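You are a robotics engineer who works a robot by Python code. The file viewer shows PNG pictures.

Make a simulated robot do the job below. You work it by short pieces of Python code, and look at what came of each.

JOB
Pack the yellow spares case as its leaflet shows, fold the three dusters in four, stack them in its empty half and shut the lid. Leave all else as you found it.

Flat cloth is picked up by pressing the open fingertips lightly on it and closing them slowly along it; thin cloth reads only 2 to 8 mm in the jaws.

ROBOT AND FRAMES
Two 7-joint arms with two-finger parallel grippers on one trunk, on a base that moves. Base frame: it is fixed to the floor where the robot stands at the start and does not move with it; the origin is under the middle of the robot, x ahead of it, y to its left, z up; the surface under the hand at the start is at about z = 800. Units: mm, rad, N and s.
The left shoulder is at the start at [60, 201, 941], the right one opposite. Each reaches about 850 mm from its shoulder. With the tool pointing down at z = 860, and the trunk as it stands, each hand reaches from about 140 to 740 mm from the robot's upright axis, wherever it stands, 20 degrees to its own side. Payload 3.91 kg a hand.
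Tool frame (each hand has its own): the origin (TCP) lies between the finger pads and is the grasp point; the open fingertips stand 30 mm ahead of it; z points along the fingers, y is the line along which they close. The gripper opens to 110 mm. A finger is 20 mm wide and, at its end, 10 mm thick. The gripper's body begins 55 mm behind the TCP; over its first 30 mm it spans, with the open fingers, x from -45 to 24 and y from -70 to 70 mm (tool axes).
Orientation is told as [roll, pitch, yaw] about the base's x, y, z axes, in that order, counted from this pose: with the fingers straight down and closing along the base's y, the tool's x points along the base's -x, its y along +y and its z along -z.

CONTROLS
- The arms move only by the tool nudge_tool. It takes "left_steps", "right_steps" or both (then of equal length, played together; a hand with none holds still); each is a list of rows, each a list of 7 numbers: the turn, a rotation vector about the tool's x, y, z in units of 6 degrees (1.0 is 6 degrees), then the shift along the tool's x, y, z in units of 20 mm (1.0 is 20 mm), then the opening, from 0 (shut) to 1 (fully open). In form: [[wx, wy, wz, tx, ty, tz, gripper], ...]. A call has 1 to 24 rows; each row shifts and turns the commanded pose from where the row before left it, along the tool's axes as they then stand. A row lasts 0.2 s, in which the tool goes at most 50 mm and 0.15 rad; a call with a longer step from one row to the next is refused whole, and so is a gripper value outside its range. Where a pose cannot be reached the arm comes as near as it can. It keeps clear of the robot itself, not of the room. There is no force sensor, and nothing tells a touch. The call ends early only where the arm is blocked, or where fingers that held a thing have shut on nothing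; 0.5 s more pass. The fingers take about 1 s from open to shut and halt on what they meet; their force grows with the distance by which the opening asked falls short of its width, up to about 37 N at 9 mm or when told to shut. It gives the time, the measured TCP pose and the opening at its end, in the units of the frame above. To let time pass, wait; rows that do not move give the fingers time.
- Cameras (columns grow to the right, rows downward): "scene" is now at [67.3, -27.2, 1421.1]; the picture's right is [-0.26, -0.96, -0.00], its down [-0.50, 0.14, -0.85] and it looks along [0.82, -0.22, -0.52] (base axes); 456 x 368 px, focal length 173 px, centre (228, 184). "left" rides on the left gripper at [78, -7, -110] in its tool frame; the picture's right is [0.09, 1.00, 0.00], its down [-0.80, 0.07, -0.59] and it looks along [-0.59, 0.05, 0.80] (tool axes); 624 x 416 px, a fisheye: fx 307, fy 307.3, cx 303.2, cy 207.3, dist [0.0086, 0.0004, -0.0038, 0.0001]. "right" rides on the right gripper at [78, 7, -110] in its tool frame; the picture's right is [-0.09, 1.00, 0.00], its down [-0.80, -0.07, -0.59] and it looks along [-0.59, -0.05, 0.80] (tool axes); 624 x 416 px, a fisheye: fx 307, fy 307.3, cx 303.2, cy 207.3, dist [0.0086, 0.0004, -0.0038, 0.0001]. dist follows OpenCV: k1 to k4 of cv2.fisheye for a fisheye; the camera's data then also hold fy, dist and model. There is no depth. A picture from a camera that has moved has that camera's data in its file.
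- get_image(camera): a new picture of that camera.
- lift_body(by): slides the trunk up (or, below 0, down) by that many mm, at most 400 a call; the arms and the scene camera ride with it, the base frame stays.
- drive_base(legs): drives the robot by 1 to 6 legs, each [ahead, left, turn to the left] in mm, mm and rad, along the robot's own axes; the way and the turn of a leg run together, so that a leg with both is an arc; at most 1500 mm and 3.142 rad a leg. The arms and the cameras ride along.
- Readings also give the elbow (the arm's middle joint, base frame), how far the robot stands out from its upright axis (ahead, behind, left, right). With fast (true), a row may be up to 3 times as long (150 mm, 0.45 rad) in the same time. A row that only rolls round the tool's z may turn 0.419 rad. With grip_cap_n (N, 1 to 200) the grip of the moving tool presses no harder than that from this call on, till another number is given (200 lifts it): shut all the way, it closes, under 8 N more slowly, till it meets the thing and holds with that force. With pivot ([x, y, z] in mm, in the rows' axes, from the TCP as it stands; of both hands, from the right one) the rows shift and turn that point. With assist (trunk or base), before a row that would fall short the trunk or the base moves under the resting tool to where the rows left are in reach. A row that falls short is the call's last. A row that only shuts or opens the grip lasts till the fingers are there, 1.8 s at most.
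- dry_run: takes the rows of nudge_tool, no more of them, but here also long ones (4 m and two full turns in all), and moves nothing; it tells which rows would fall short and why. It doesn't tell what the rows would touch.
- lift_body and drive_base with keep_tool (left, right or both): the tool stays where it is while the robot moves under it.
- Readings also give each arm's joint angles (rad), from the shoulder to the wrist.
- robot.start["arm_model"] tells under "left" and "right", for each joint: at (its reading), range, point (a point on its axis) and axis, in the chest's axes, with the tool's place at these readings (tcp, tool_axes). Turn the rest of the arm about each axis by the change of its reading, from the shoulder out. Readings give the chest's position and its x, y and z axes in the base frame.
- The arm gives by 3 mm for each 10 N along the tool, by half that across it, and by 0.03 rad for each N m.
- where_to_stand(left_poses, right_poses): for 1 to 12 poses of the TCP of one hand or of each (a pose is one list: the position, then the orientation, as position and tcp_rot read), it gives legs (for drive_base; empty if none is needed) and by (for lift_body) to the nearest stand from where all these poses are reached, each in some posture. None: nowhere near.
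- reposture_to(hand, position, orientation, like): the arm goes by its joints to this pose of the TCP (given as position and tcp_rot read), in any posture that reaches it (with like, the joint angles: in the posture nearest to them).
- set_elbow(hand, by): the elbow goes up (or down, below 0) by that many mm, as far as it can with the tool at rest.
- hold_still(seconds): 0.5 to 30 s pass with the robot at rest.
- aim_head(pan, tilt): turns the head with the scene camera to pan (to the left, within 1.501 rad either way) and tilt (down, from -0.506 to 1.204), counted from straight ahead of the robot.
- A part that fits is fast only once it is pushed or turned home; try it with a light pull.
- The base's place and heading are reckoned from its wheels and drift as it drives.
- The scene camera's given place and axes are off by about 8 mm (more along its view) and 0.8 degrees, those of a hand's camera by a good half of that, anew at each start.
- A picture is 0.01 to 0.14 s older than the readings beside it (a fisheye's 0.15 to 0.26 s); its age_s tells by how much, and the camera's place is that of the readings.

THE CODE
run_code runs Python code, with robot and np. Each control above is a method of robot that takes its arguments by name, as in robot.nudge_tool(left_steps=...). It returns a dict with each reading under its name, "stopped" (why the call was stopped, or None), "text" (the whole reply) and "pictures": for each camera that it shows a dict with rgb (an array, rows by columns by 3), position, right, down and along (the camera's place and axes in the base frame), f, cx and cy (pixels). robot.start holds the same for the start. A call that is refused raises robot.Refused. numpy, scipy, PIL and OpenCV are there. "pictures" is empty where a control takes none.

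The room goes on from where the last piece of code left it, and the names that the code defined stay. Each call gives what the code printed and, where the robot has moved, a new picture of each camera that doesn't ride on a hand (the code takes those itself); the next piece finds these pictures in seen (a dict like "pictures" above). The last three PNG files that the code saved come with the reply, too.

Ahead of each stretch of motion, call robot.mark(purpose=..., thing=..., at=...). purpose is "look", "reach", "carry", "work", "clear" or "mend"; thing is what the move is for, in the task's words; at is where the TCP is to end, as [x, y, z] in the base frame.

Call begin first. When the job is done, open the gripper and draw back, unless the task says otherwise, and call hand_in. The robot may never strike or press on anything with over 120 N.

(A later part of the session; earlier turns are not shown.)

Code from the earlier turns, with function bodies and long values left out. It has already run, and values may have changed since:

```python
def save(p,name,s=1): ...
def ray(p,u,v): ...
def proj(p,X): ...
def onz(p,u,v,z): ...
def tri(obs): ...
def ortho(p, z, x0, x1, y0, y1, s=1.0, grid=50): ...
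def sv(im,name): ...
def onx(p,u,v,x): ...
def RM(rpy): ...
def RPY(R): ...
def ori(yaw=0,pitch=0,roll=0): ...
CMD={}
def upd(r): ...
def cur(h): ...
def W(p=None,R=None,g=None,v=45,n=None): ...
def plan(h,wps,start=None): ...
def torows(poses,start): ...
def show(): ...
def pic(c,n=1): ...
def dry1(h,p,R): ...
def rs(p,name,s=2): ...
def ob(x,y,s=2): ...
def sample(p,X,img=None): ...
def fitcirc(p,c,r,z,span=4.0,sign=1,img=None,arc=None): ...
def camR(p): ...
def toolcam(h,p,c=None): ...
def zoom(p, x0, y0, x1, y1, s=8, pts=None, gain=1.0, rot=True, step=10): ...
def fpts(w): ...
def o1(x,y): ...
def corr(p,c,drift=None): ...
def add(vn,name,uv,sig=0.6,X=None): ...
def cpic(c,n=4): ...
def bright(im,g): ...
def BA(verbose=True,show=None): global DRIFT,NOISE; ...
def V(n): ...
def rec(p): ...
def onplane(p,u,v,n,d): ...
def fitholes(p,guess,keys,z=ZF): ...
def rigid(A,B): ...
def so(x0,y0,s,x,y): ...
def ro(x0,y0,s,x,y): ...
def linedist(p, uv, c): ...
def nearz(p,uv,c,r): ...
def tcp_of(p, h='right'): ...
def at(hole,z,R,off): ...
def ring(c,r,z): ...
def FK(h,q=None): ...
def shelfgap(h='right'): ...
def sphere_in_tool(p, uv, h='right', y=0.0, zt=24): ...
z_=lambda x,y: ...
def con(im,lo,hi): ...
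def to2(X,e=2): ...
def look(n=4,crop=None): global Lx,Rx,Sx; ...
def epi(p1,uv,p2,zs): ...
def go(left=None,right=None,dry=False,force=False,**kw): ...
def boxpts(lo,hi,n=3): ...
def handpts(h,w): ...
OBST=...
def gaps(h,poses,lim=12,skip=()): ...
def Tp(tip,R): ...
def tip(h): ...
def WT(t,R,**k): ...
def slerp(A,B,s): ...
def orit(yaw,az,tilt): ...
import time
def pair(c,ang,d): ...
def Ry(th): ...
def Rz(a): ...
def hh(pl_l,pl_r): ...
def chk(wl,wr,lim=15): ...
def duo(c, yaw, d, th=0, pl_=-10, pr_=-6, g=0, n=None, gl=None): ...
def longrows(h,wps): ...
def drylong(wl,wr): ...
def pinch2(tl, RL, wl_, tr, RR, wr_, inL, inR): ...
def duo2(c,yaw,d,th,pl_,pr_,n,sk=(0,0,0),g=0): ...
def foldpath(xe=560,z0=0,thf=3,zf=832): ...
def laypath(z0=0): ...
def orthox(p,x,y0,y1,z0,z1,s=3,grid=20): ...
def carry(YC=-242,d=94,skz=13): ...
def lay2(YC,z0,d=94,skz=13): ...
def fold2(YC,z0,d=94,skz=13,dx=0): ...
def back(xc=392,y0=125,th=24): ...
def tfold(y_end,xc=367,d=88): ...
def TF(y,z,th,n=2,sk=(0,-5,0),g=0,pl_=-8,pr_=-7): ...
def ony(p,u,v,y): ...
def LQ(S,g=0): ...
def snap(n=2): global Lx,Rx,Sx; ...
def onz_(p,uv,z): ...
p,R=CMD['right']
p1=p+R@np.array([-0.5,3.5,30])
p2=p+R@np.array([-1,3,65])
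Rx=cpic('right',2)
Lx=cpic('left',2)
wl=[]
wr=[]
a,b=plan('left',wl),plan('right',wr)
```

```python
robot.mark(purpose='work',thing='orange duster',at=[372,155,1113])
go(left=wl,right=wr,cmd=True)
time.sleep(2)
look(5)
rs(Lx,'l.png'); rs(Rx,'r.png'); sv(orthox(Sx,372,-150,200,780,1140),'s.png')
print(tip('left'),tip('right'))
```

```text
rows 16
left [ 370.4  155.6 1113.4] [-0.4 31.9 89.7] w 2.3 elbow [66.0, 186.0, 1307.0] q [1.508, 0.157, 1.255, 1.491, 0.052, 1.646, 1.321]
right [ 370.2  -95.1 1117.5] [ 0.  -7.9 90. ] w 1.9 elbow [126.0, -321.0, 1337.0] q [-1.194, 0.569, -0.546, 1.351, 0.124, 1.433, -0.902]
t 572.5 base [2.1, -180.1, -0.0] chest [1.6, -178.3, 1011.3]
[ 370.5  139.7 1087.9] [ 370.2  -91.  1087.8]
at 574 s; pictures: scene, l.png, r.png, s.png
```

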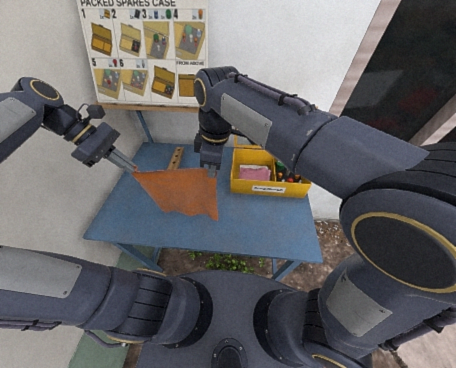

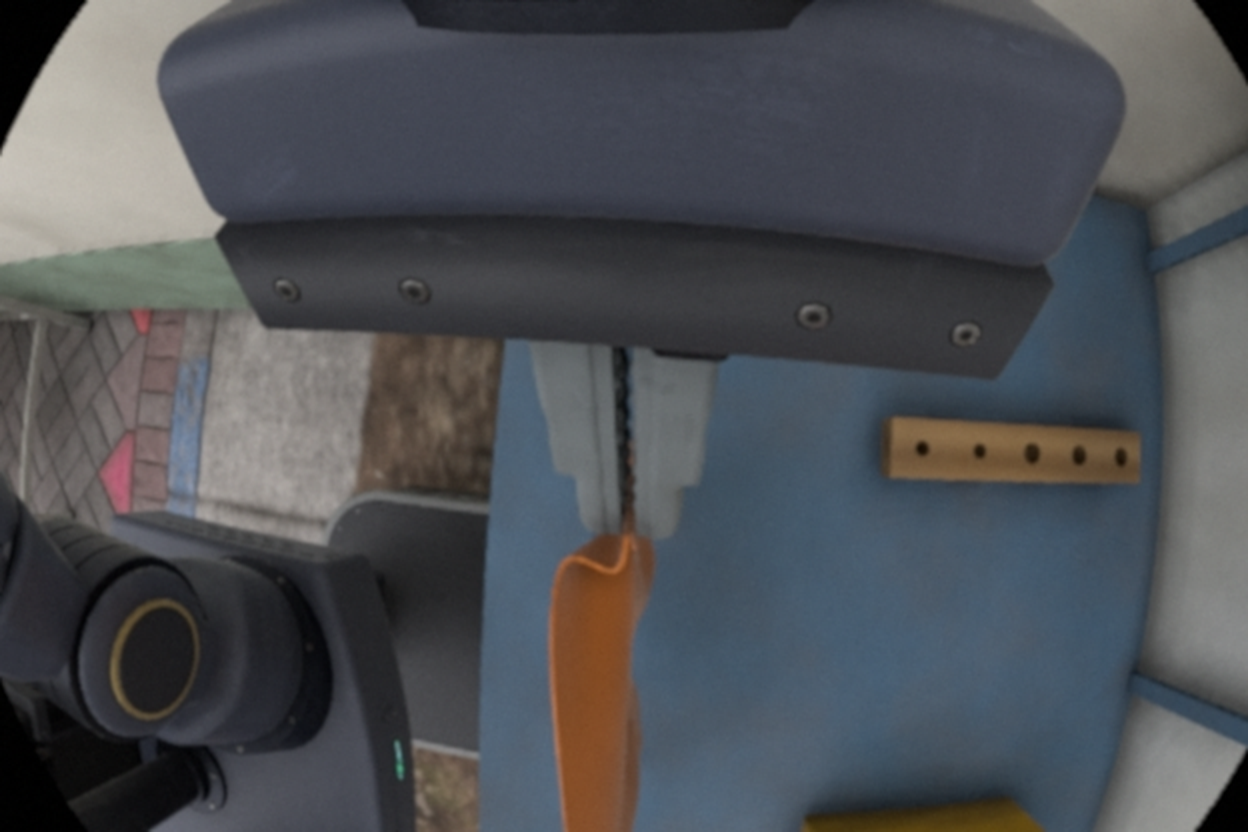

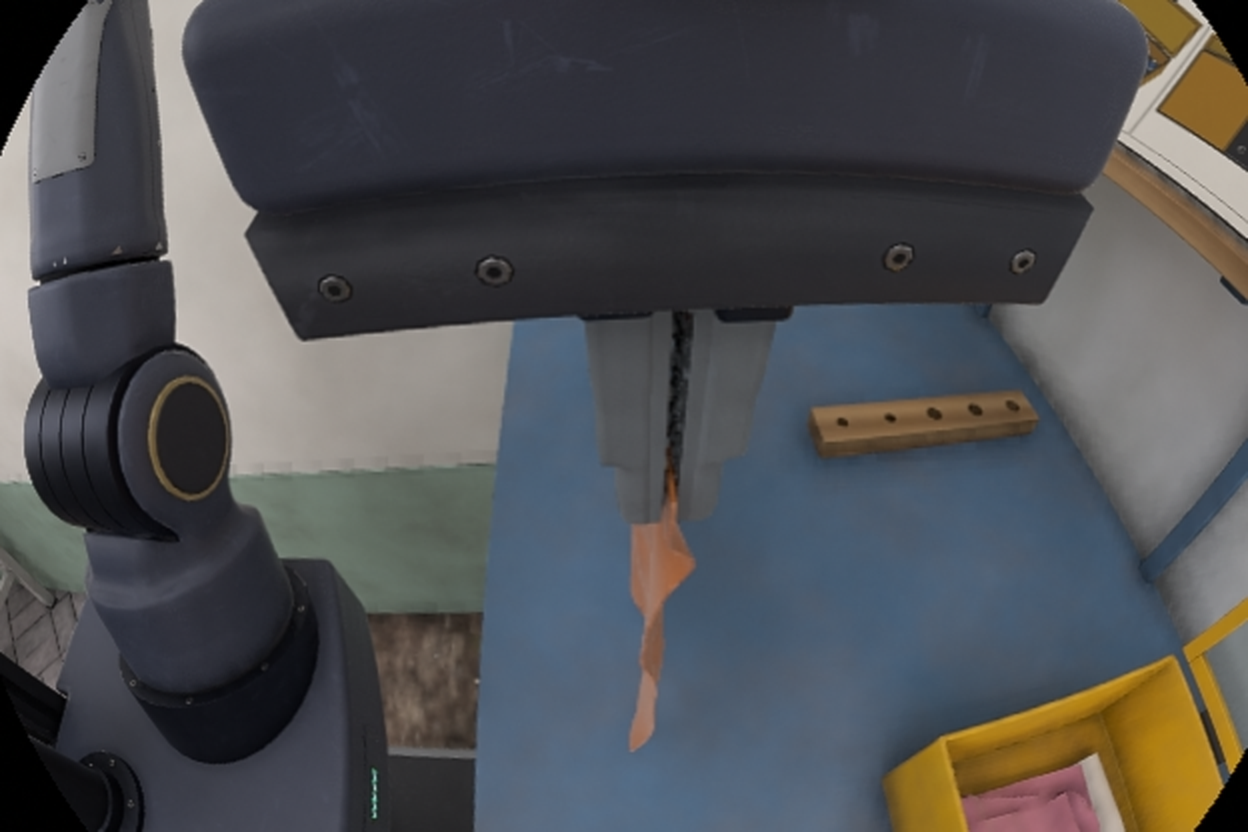

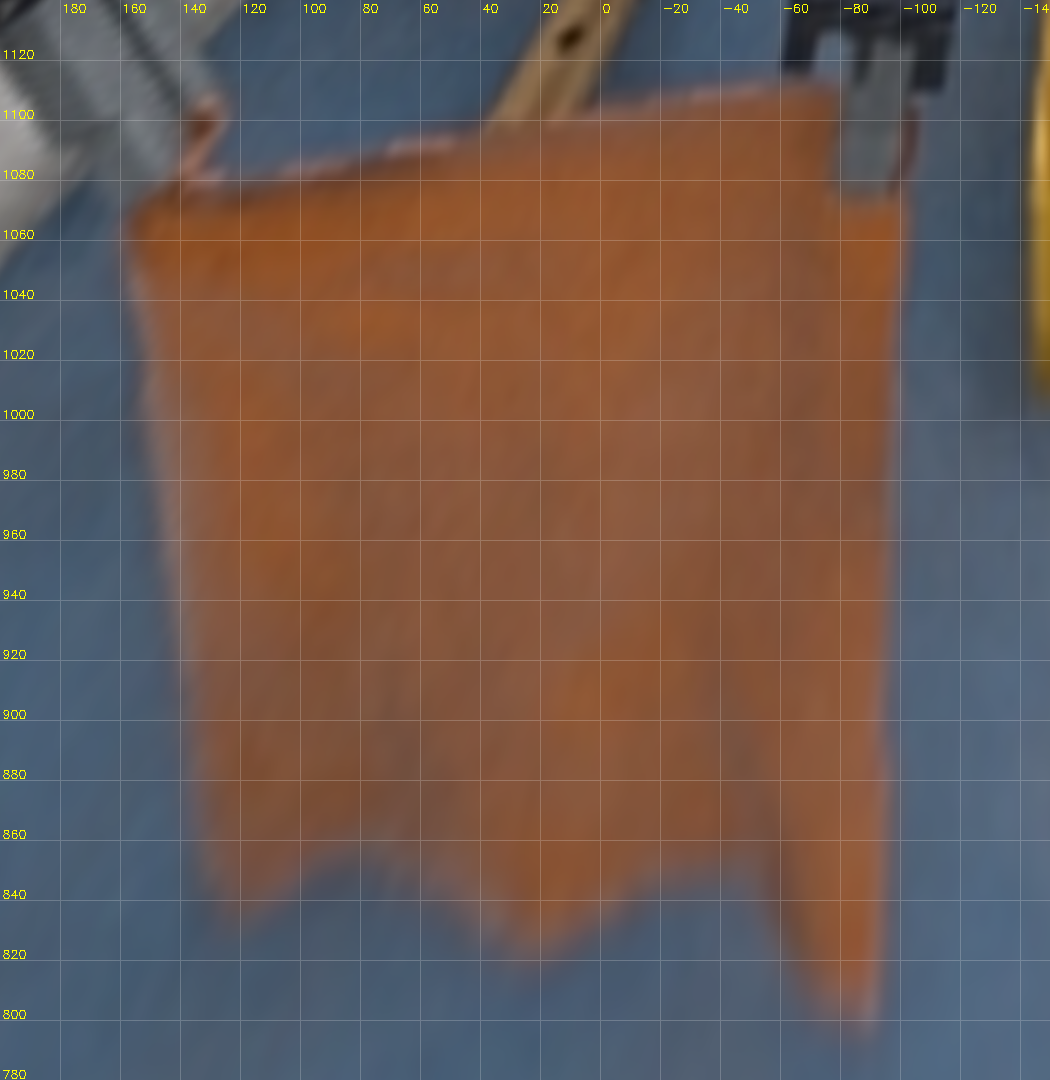

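```python
look(5)
sv(np.hstack([con(zoom(Rx,295,235,375,385,7),40,220),con(zoom(Lx,260,245,340,395,7),20,170)]),'z.png')
for y in (100,120,140): print(y,ony(Rx,*ob(695,565),y))
print('Rlow',tri([(Rx,*ob(634,752)),(Sx,*proj(Sx,[372,-88,795]))]))
```

```text
100 [424.7 100.  725.6]
120 [429.3 120.  691.4]
140 [433.9 140.  657.2]
Rlow (array([356.3, -92.8, 826.7]), [0.8, 0.8])
at 574 s; pictures: z.png
```

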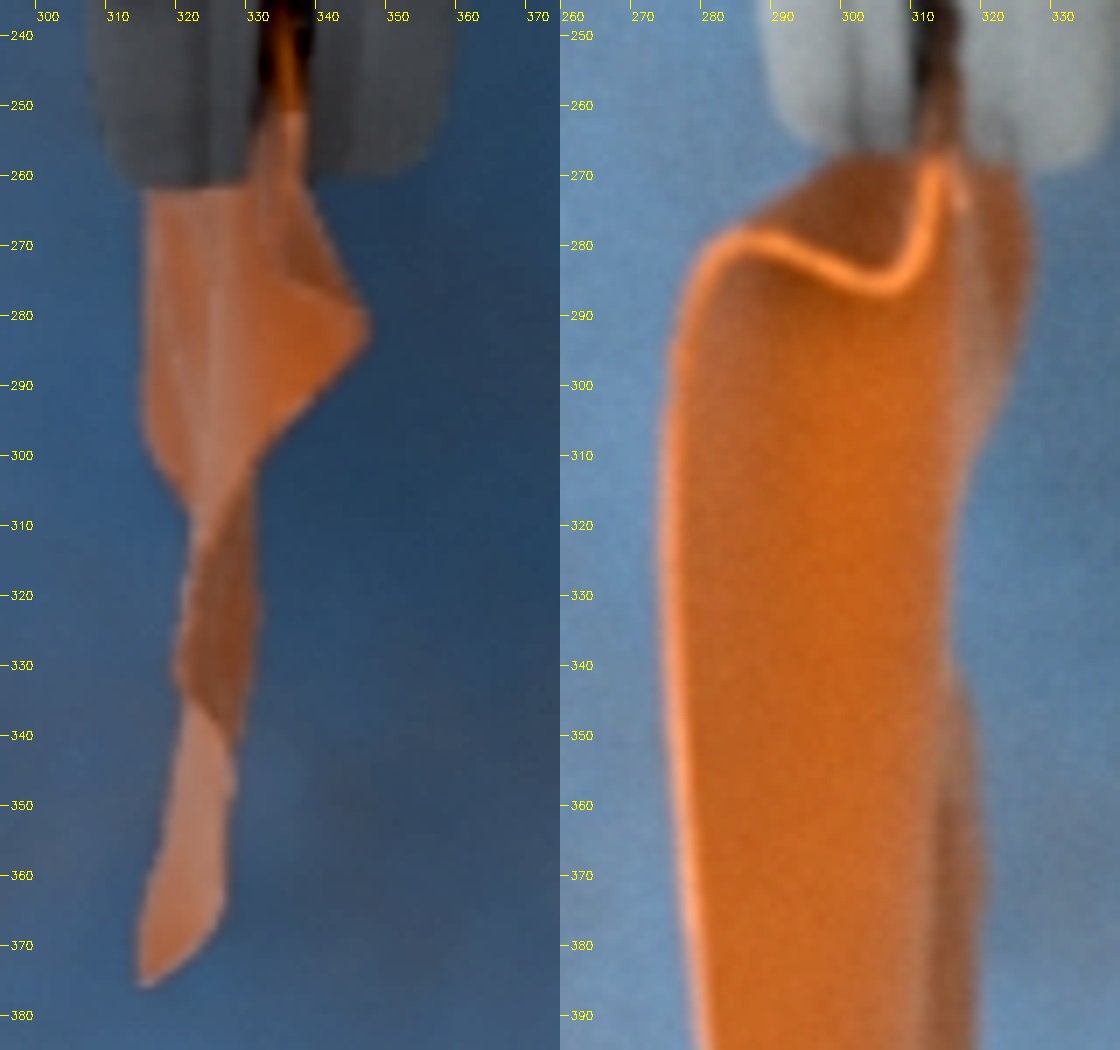

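```python
wl=[WT([330,132,1085],ori(90,56,0),g=0,n=4)]; wr=[WT([330,-100,1085],ori(90,3,0),g=0,n=4)]
chk(wl,wr,60)
go(left=wl,right=wr,cmd=True)
time.sleep(2)
look(5)
sv(np.hstack([con(zoom(Rx,285,225,385,385,6),40,220),con(zoom(Lx,260,245,360,405,6),20,170)]),'z.png'); sv(orthox(Sx,330,-150,200,780,1140),'s.png')
```

```text
n 4 4 L {('wrist', 'wall'): (42.9, 3)} R {} hands (192.0, 3)
rows 4
left [ 329.1  157.9 1101. ] [-0.1 55.9 89.7] w 2.3 elbow [52.0, 204.0, 1296.0] q [1.719, 0.223, 1.227, 1.597, 0.347, 1.756, 1.117]
right [ 329.   -97.3 1115. ] [ 0.1  3.1 90. ] w 1.9 elbow [107.0, -308.0, 1338.0] q [-1.312, 0.586, -0.55, 1.37, 0.016, 1.552, -0.785]
t 575.9 base [2.1, -180.1, -0.0] chest [1.5, -178.0, 1011.2]
at 578 s; pictures: scene, z.png, s.png
```

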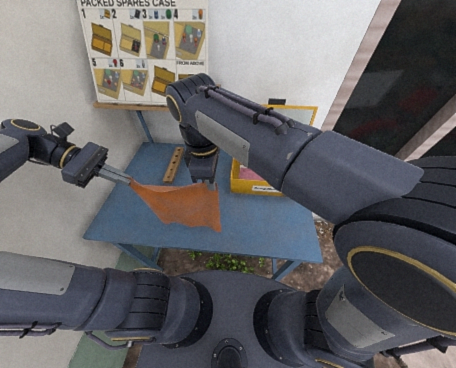

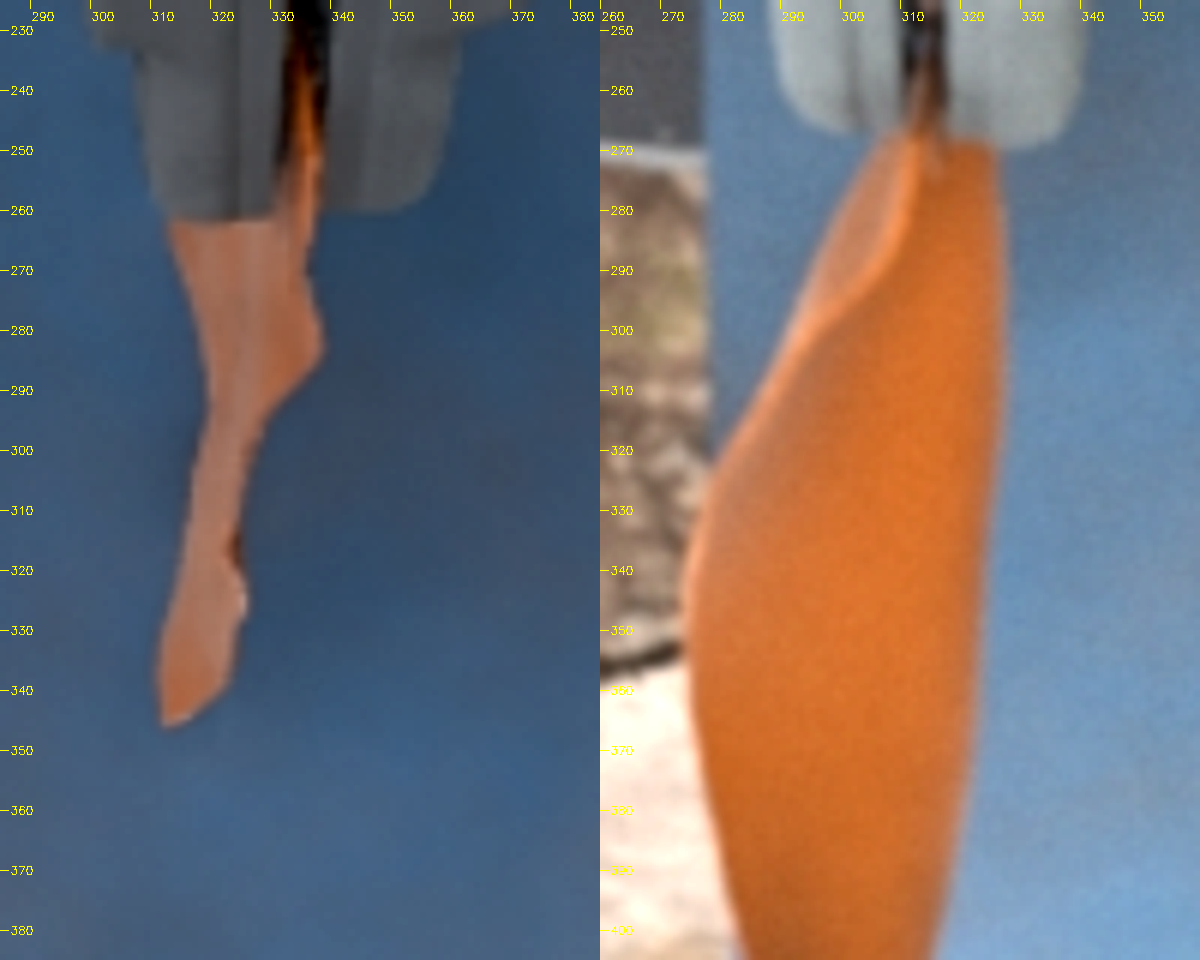

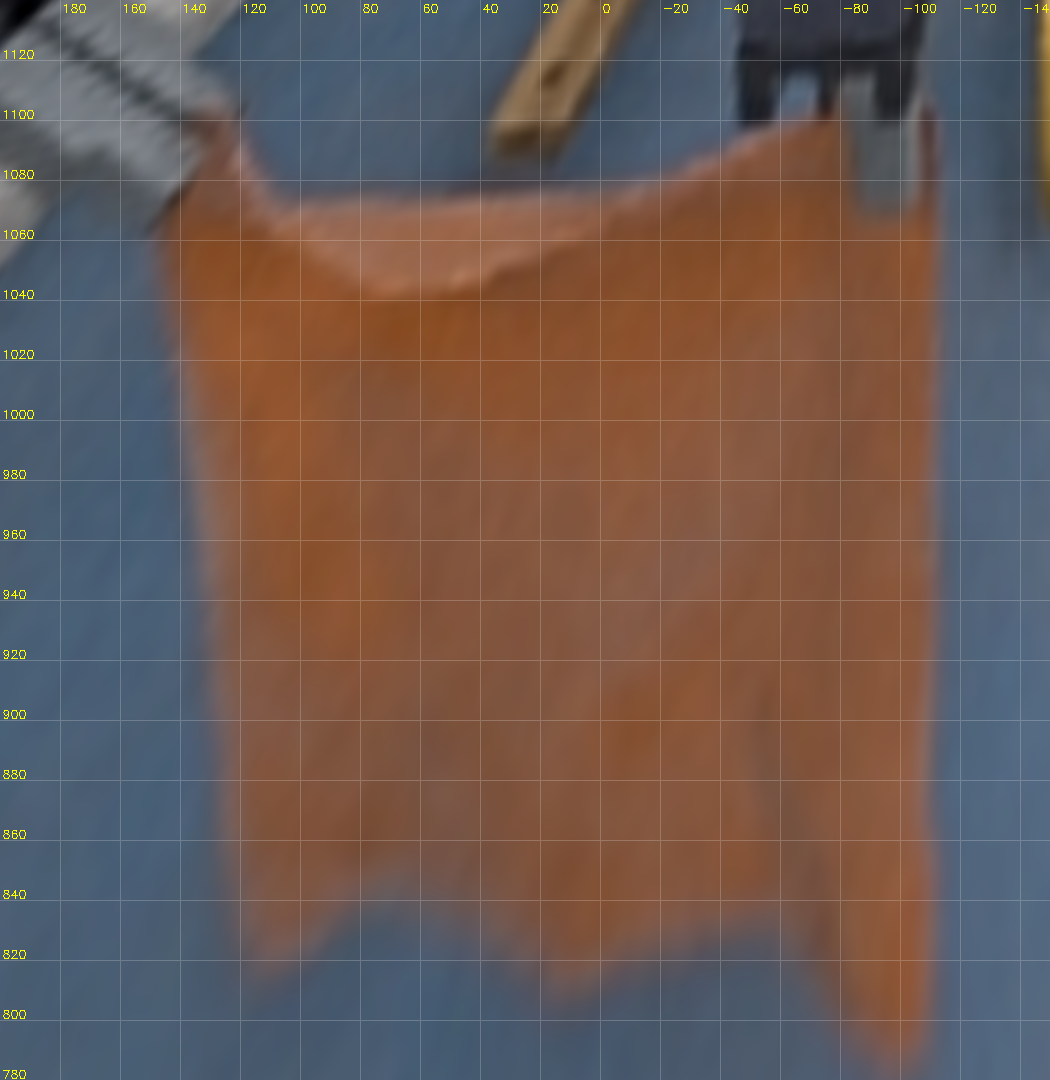

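```python
print(tip('left'),tip('right'))
print(CMD)
```

```text
[ 329.   133.1 1084.2] [ 328.9  -98.9 1085. ]
{'left': (array([ 330. ,  156.9, 1101.8]), array([[-0. , -1. , -0. ],
       [-0.6,  0. , -0.8],
       [ 0.8, -0. , -0.6]])), 'right': (array([ 330. ,  -98.4, 1115. ]), array([[-0. , -1. ,  0. ],
       [-1. ,  0. , -0.1],
       [ 0.1,  0. , -1. ]]))}
at 578 s; pictures: none, as the robot has not moved
```

```python
look(4)
sv(zoom(Sx,60,20,330,300,4,rot=False,step=20),'a.png')
sv(zoom(Lx,0,0,624,416,2,step=40),'b.png')
sv(zoom(Rx,0,0,624,416,2,step=40),'c.png')
print(Sx['position'],Lx['position'],Rx['position'])
```

```text
[  49.3 -171.4 1457.7] [ 338.4  210.1 1229.7] [ 316.9 -169.7 1229.2]
at 578 s; pictures: a.png, b.png, c.png
```

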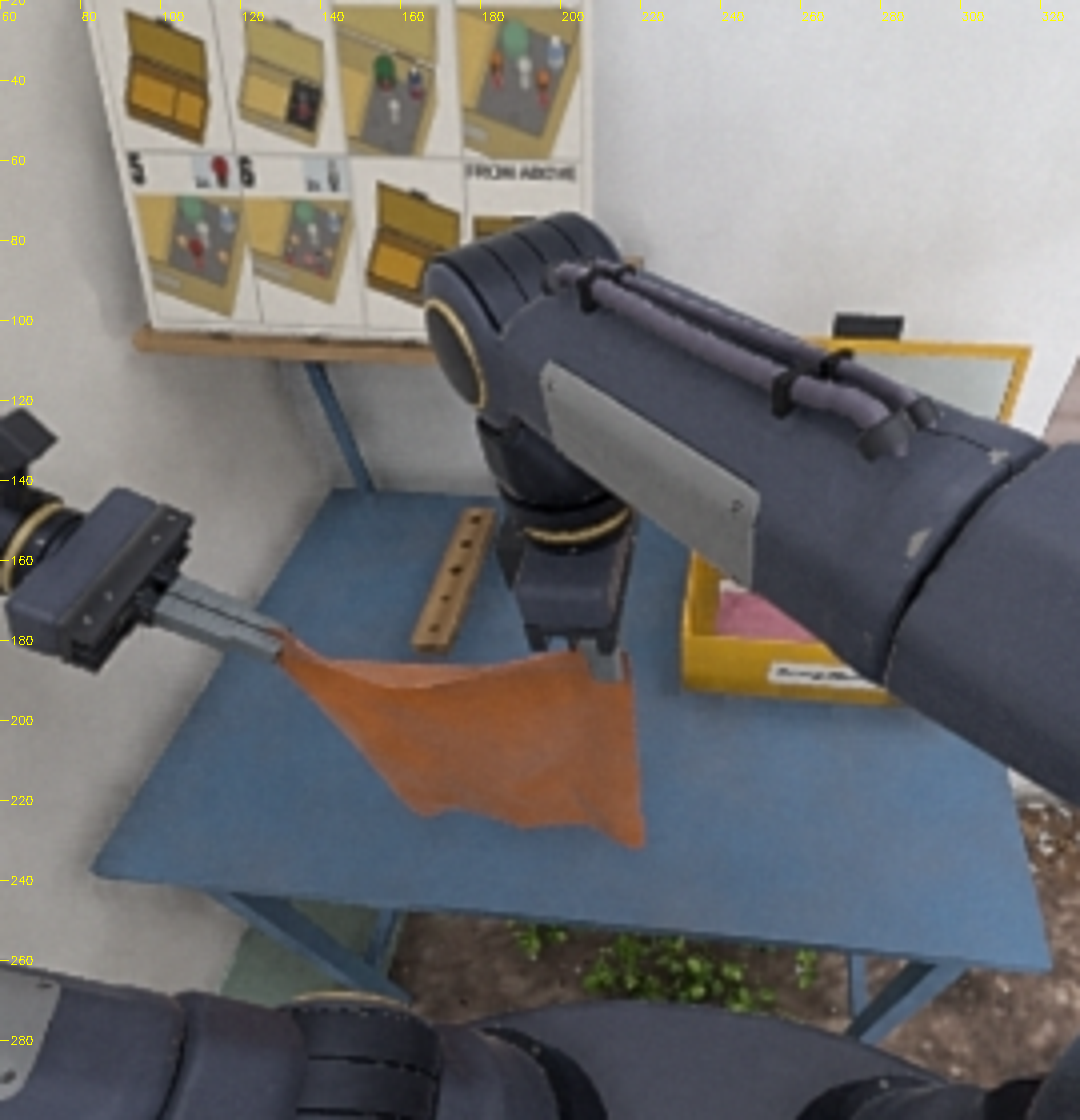

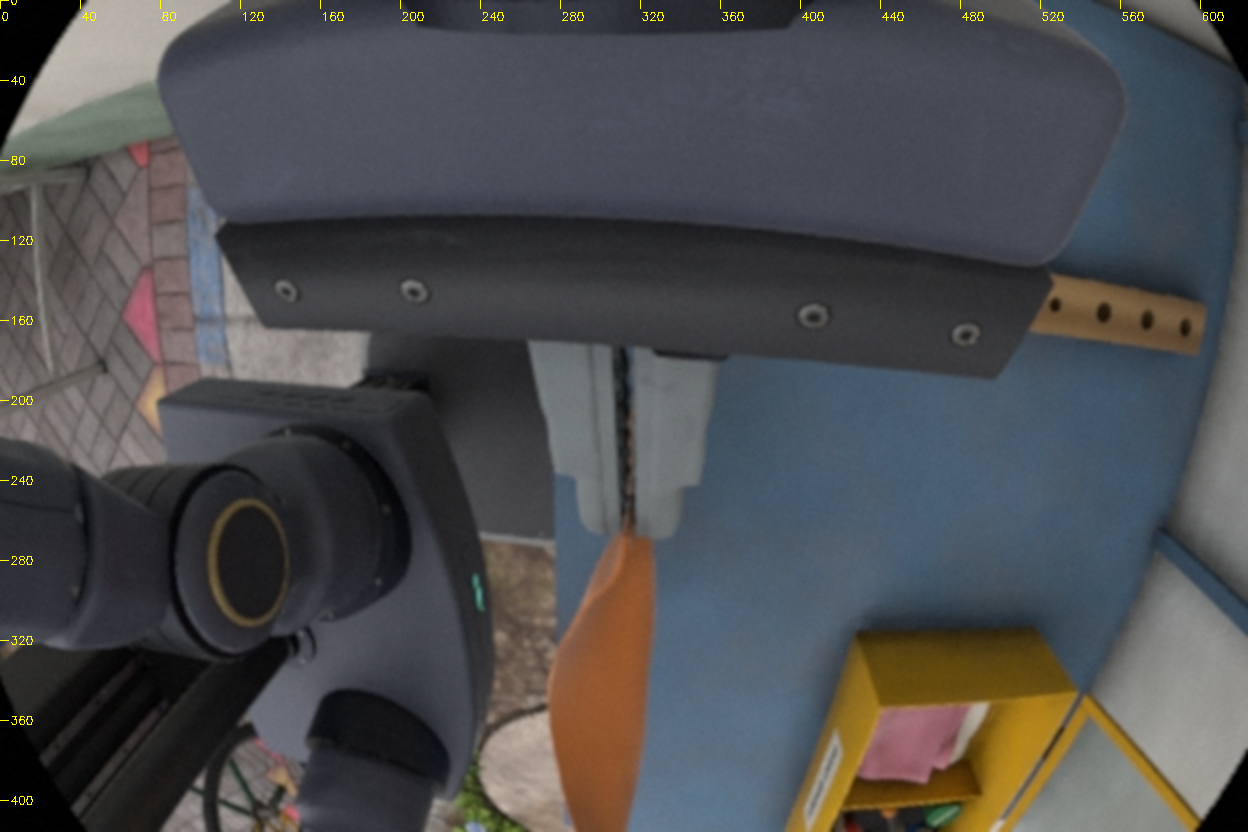

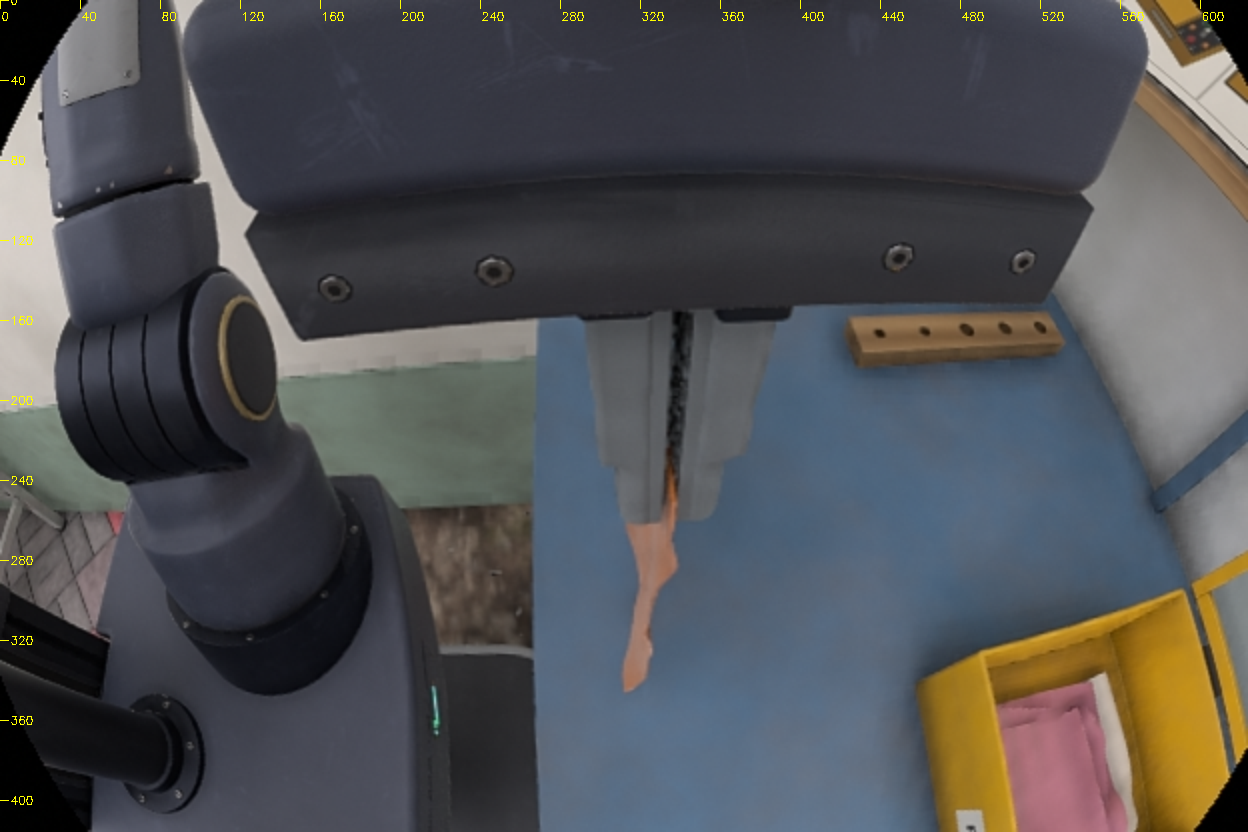

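```python
Sx=cpic('scene',8)
sv(orthox(Sx,330,-160,200,780,1140,3),'a.png')
sv(con(zoom(Sx,115,165,235,245,10,rot=False,step=10),30,190),'b.png')
print(OBST)
```

```text
{'caseF': ([518, -468, 800], [523, -134, 899]), 'caseL': ([518, -139, 800], [716, -134, 899]), 'caseR': ([518, -469, 800], [716, -464, 899]), 'caseB': ([711, -469, 800], [716, -134, 899]), 'div': ([518, -335, 800], [716, -330, 858]), 'shelf': ([638, -62, 1122], [860, 398, 1142]), 'brkR': ([650, -45, 1105], [860, -15, 1122]), 'brkL': ([650, 345, 1105], [860, 385, 1122]), 'wall': ([-500, 428, 0], [900, 600, 2000]), 'back': ([850, -900, 0], [950, 600, 2000]), 'rack': ([541, 149, 800], [800, 199, 824]), 'table': ([248, -488, 740], [850, 428, 799]), 'lid0': ([718.0, -470, 900], [732.0, -134, 928]), 'leaf0': ([640, -50, 1142], [860, 375, 1175]), 'lid1': ([724.5, -470, 928], [738.5, -134, 956]), 'leaf1': ([660, -50, 1175], [860, 375, 1208]), 'lid2': ([731.0, -470, 956], [745.0, -134, 984]), 'leaf2': ([680, -50, 1208], [860, 375, 1241]), 'lid3': ([737.5, -470, 984], [751.5, -134, 1012]), 'leaf3': ([700, -50, 1241], [860, 375, 1274]), 'lid4': ([744.0, -470, 1012], [758.0, -134, 1040]), 'leaf4': ([720, -50, 1274], [860, 375, 1307]), 'lid5': ([750.5, -470, 1040], [764.5, -134, 1068]), 'leaf5': ([740, -50, 1307], [860, 375, 1340]), 'lid6': ([757.0, -470, 1068], [771.0, -134, 1096]), 'leaf6': ([760, -50, 1340], [860, 375, 1373]), 'lid7': ([763.5, -470, 1096], [777.5, -134, 1124]), 'leaf7': ([780, -50, 1373], [860, 375, 1406])}
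at 578 s; pictures: a.png, b.png
```

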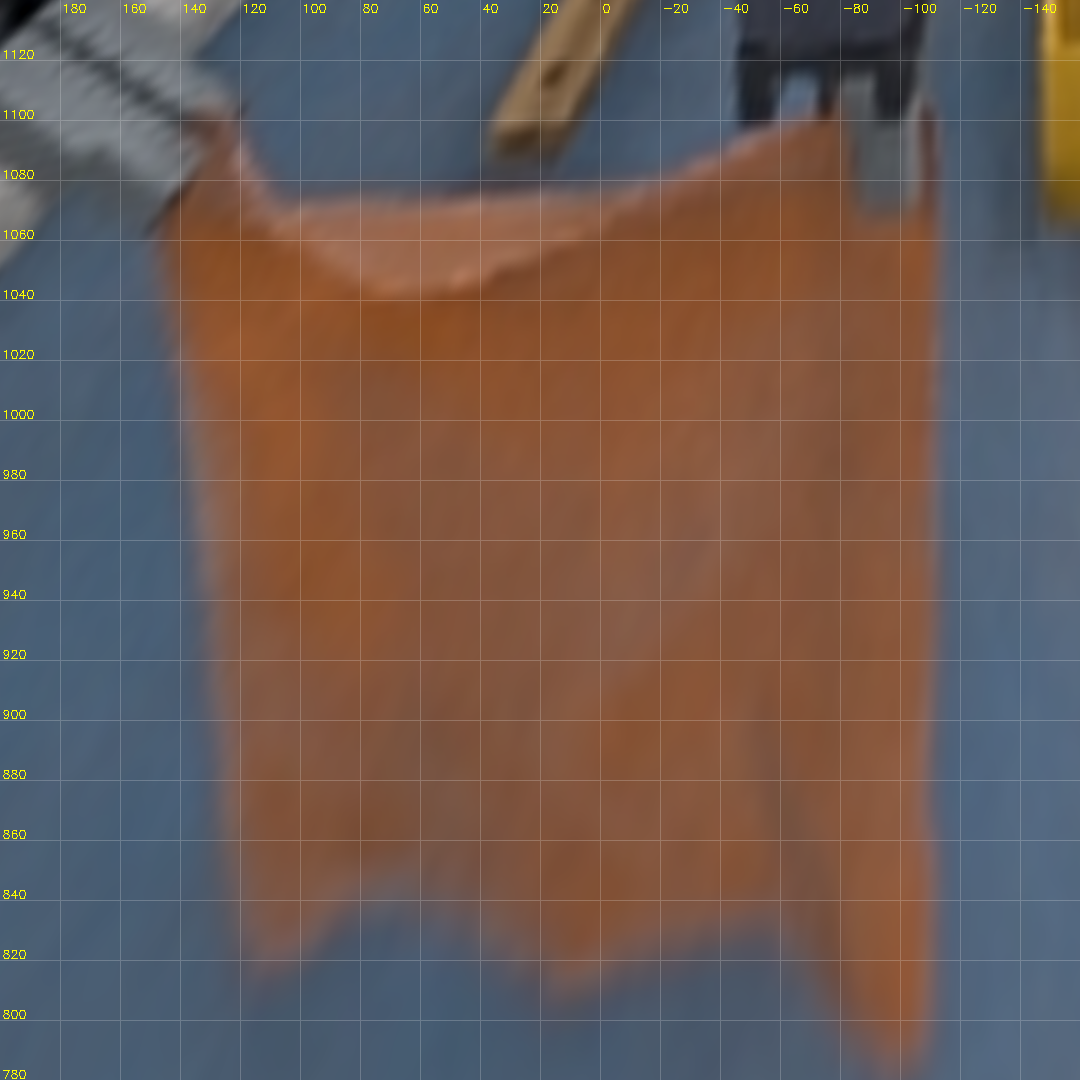

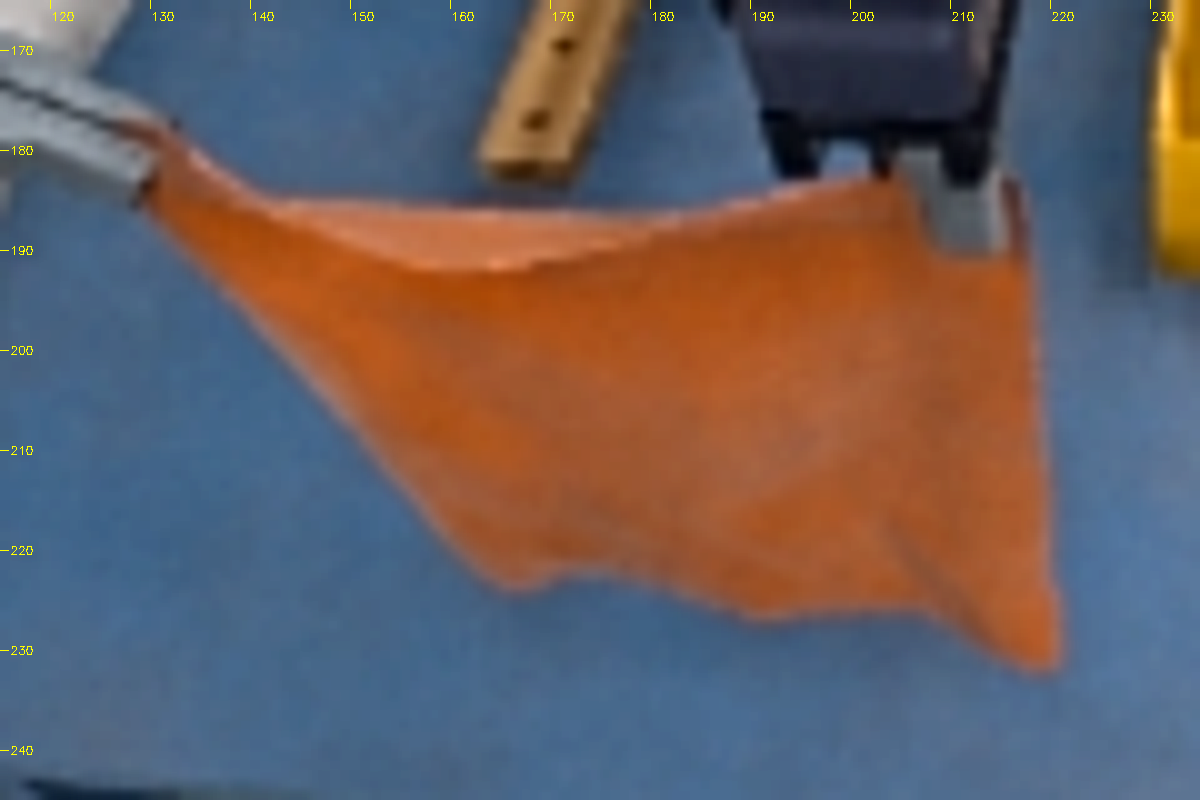

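```python
def OP(x,yl,z,th,pl=32,pr=-14,d=236,n=2,yawl=0,g=0,dxl=0,dzl=0):
    return (WT(np.array([x+dxl,yl,z+dzl]),Ry(th)@ori(90+yawl,pl,0),g=g,n=n), WT(np.array([x,yl-d,z]),Ry(th)@ori(90,pr,0),g=g,n=n))
def seq(P): return [p[0] for p in P],[p[1] for p in P]
wl,wr=seq([OP(300,175,1085,-10,32,-18,n=6)])
chk(wl,wr,60)
r=go(left=wl,right=wr,cmd=True,dry=True)
```

```text
n 6 6 L {('wrist', 'wall'): (44.0, 0)} R {} hands (197.9, 0)
rows 6 every row is in reach
at 578 s; pictures: scene
```

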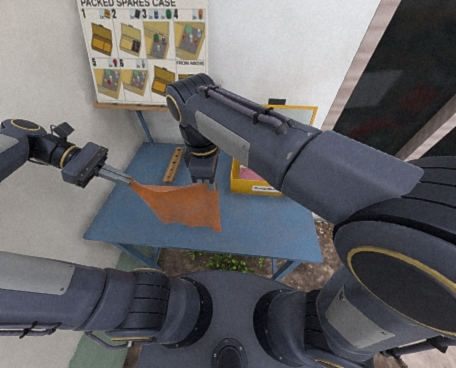

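```python
robot.mark(purpose='work',thing='orange duster: lay it out flat',at=[300,190,1110])
r=go(left=wl,right=wr,cmd=True)
upd(robot.hold_still(seconds=0.6))
look(4)
sv(orthox(Sx,300,-120,240,780,1140,3),'a.png')
sv(zoom(Lx,200,150,450,416,4,step=20),'b.png')
sv(zoom(Rx,200,150,450,416,4,step=20),'c.png')
```

```text
rows 6
left [ 303.3  191.5 1109.4] [11.6 31.3 96. ] w 2.3 elbow [61.0, 150.0, 1324.0] q [1.71, 0.04, 1.189, 1.518, 0.077, 1.838, 1.147]
right [ 303.5  -68.6 1113. ] [ 10.5 -17.7  86.9] w 1.9 elbow [111.0, -346.0, 1344.0] q [-1.229, 0.48, -0.492, 1.508, 0.321, 1.363, -0.846]
t 579.7 base [2.1, -180.1, -0.0] chest [1.4, -178.4, 1011.4]
at 581 s; pictures: scene, a.png, b.png, c.png
```

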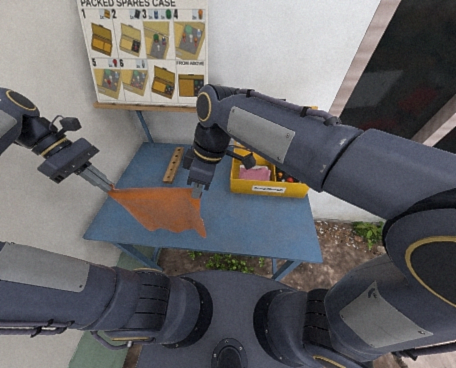

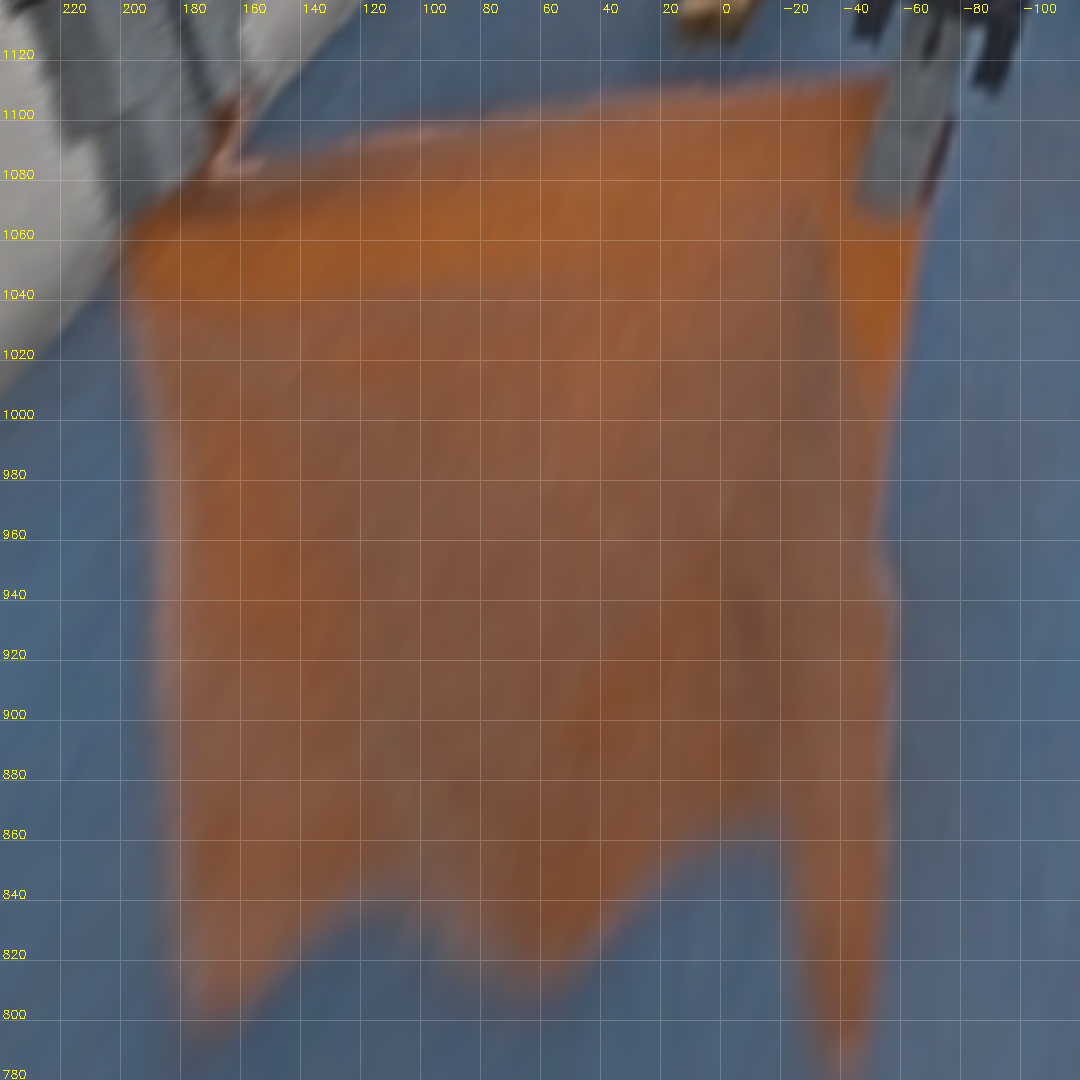

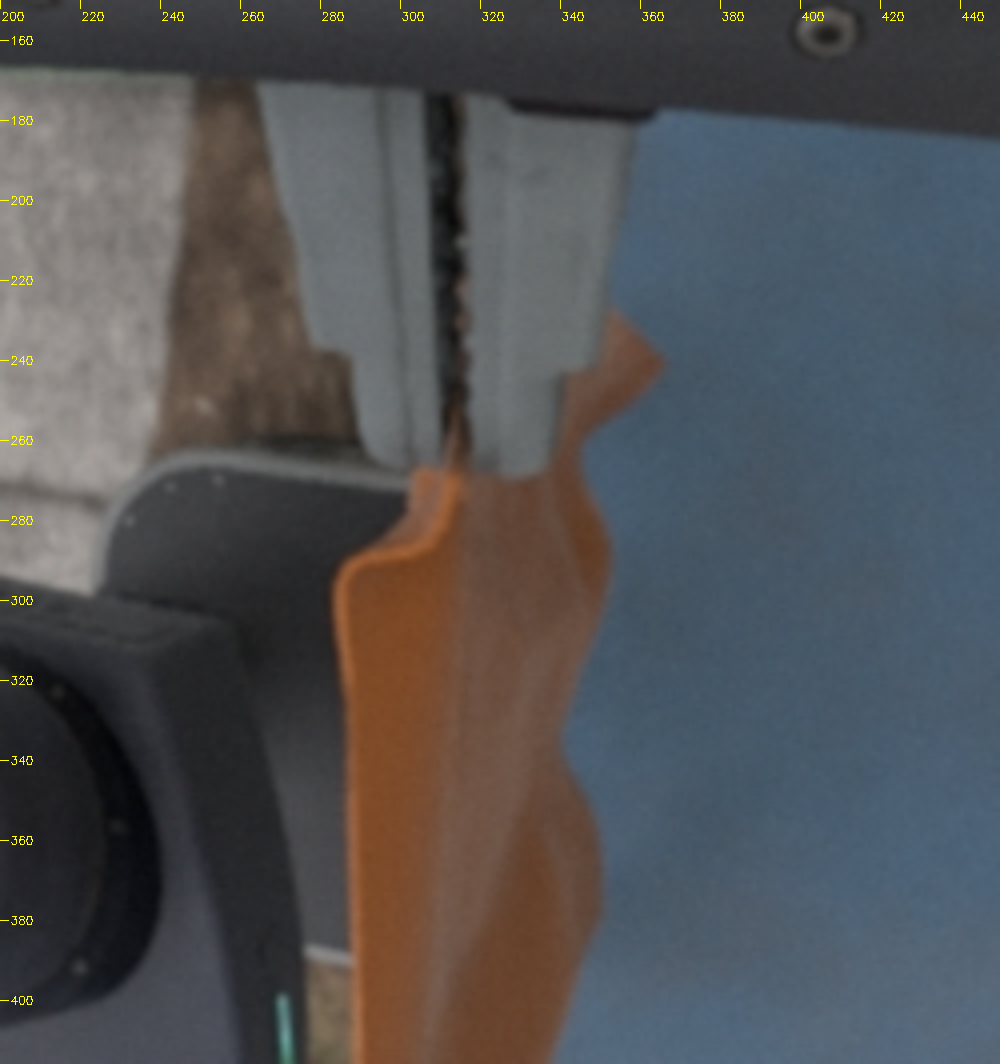

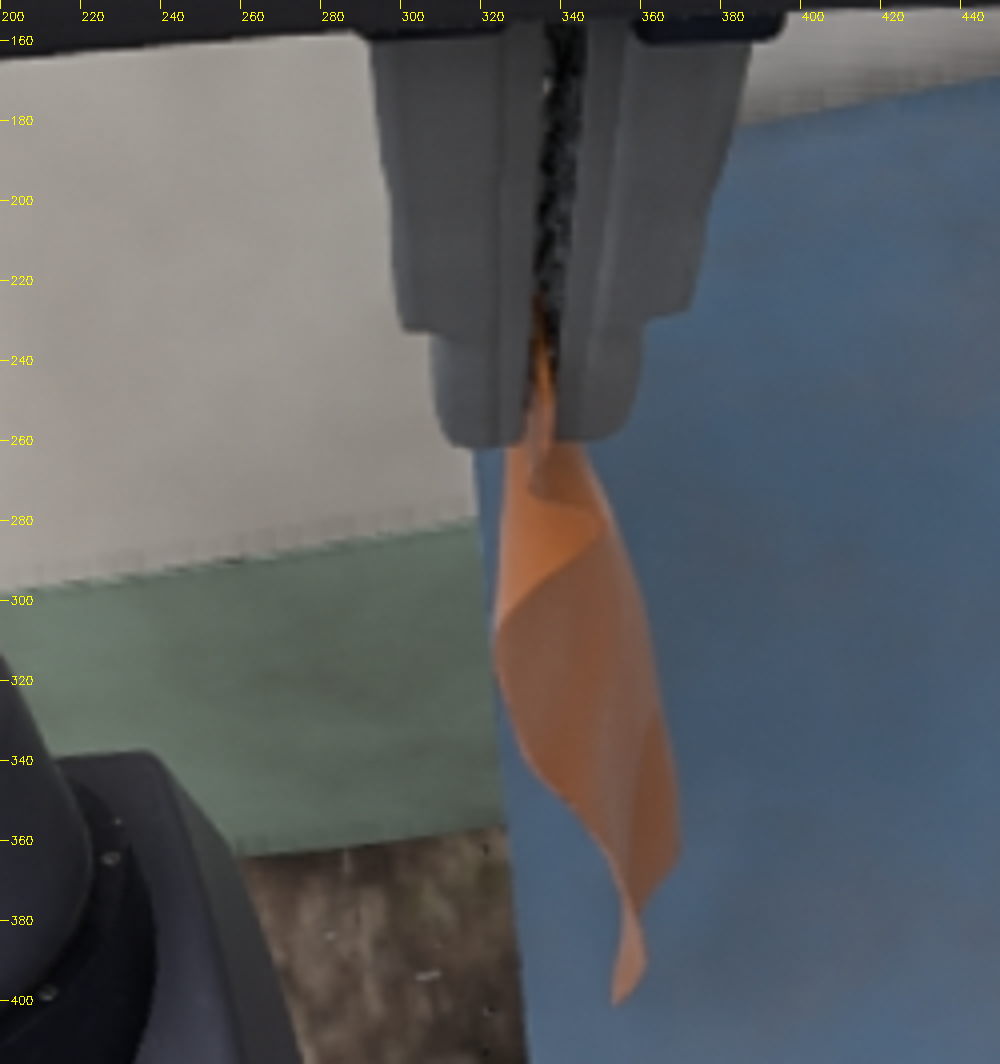

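```python
for z in(822,835):
    print(z,[tuple(np.round(onz(Lx,*o1(x,y),z)[:2]).astype(int)) for x,y in [(354,228),(366,240),(356,250),(346,258),(353,288),(341,335),(351,372),(337,416)]])
    print(z,[tuple(np.round(onz(Rx,*o1(x,y),z)[:2]).astype(int)) for x,y in [(353,400),(362,388),(359,378),(370,363),(362,305)]])
    print(z,[tuple(np.round(onz(Sx,*proj(Sx,np.array([300.,y,zz])),z)[:2]).astype(int)) for y,zz in [(178,795),(160,800),(140,825),(112,840),(65,805),(20,850),(-18,865),(-25,810),(-38,775),(-48,800)]])
sv(zoom(Lx,300,200,400,320,9,step=10,gain=1.5),'b.png')
sv(ortho(Lx,828,240,380,40,260,5,20),'a.png')
```

```text
822 [(np.int64(291), np.int64(197)), (np.int64(309), np.int64(182)), (np.int64(296), np.int64(167)), (np.int64(284), np.int64(155)), (np.int64(297), np.int64(114)), (np.int64(286), np.int64(43)), (np.int64(306), np.int64(-13)), (np.int64(294), np.int64(-95))]
822 [(np.int64(279), np.int64(-53)), (np.int64(291), np.int64(-39)), (np.int64(290), np.int64(-25)), (np.int64(307), np.int64(-7)), (np.int64(311), np.int64(87))]
822 [(np.int64(290), np.int64(164)), (np.int64(292), np.int64(149)), (np.int64(301), np.int64(141)), (np.int64(307), np.int64(120)), (np.int64(293), np.int64(59)), (np.int64(312), np.int64(29)), (np.int64(318), np.int64(-7)), (np.int64(295), np.int64(-28)), (np.int64(283), np.int64(-47)), (np.int64(292), np.int64(-52))]
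835 [(np.int64(293), np.int64(197)), (np.int64(310), np.int64(182)), (np.int64(298), np.int64(168)), (np.int64(285), np.int64(156)), (np.int64(298), np.int64(116)), (np.int64(288), np.int64(48)), (np.int64(307), np.int64(-7)), (np.int64(295), np.int64(-87))]
835 [(np.int64(280), np.int64(-58)), (np.int64(292), np.int64(-44)), (np.int64(290), np.int64(-30)), (np.int64(307), np.int64(-13)), (np.int64(311), np.int64(78))]
835 [(np.int64(285), np.int64(157)), (np.int64(287), np.int64(142)), (np.int64(296), np.int64(135)), (np.int64(302), np.int64(114)), (np.int64(288), np.int64(54)), (np.int64(306), np.int64(25)), (np.int64(313), np.int64(-10)), (np.int64(290), np.int64(-31)), (np.int64(278), np.int64(-50)), (np.int64(287), np.int64(-55))]
at 581 s; pictures: b.png, a.png
```

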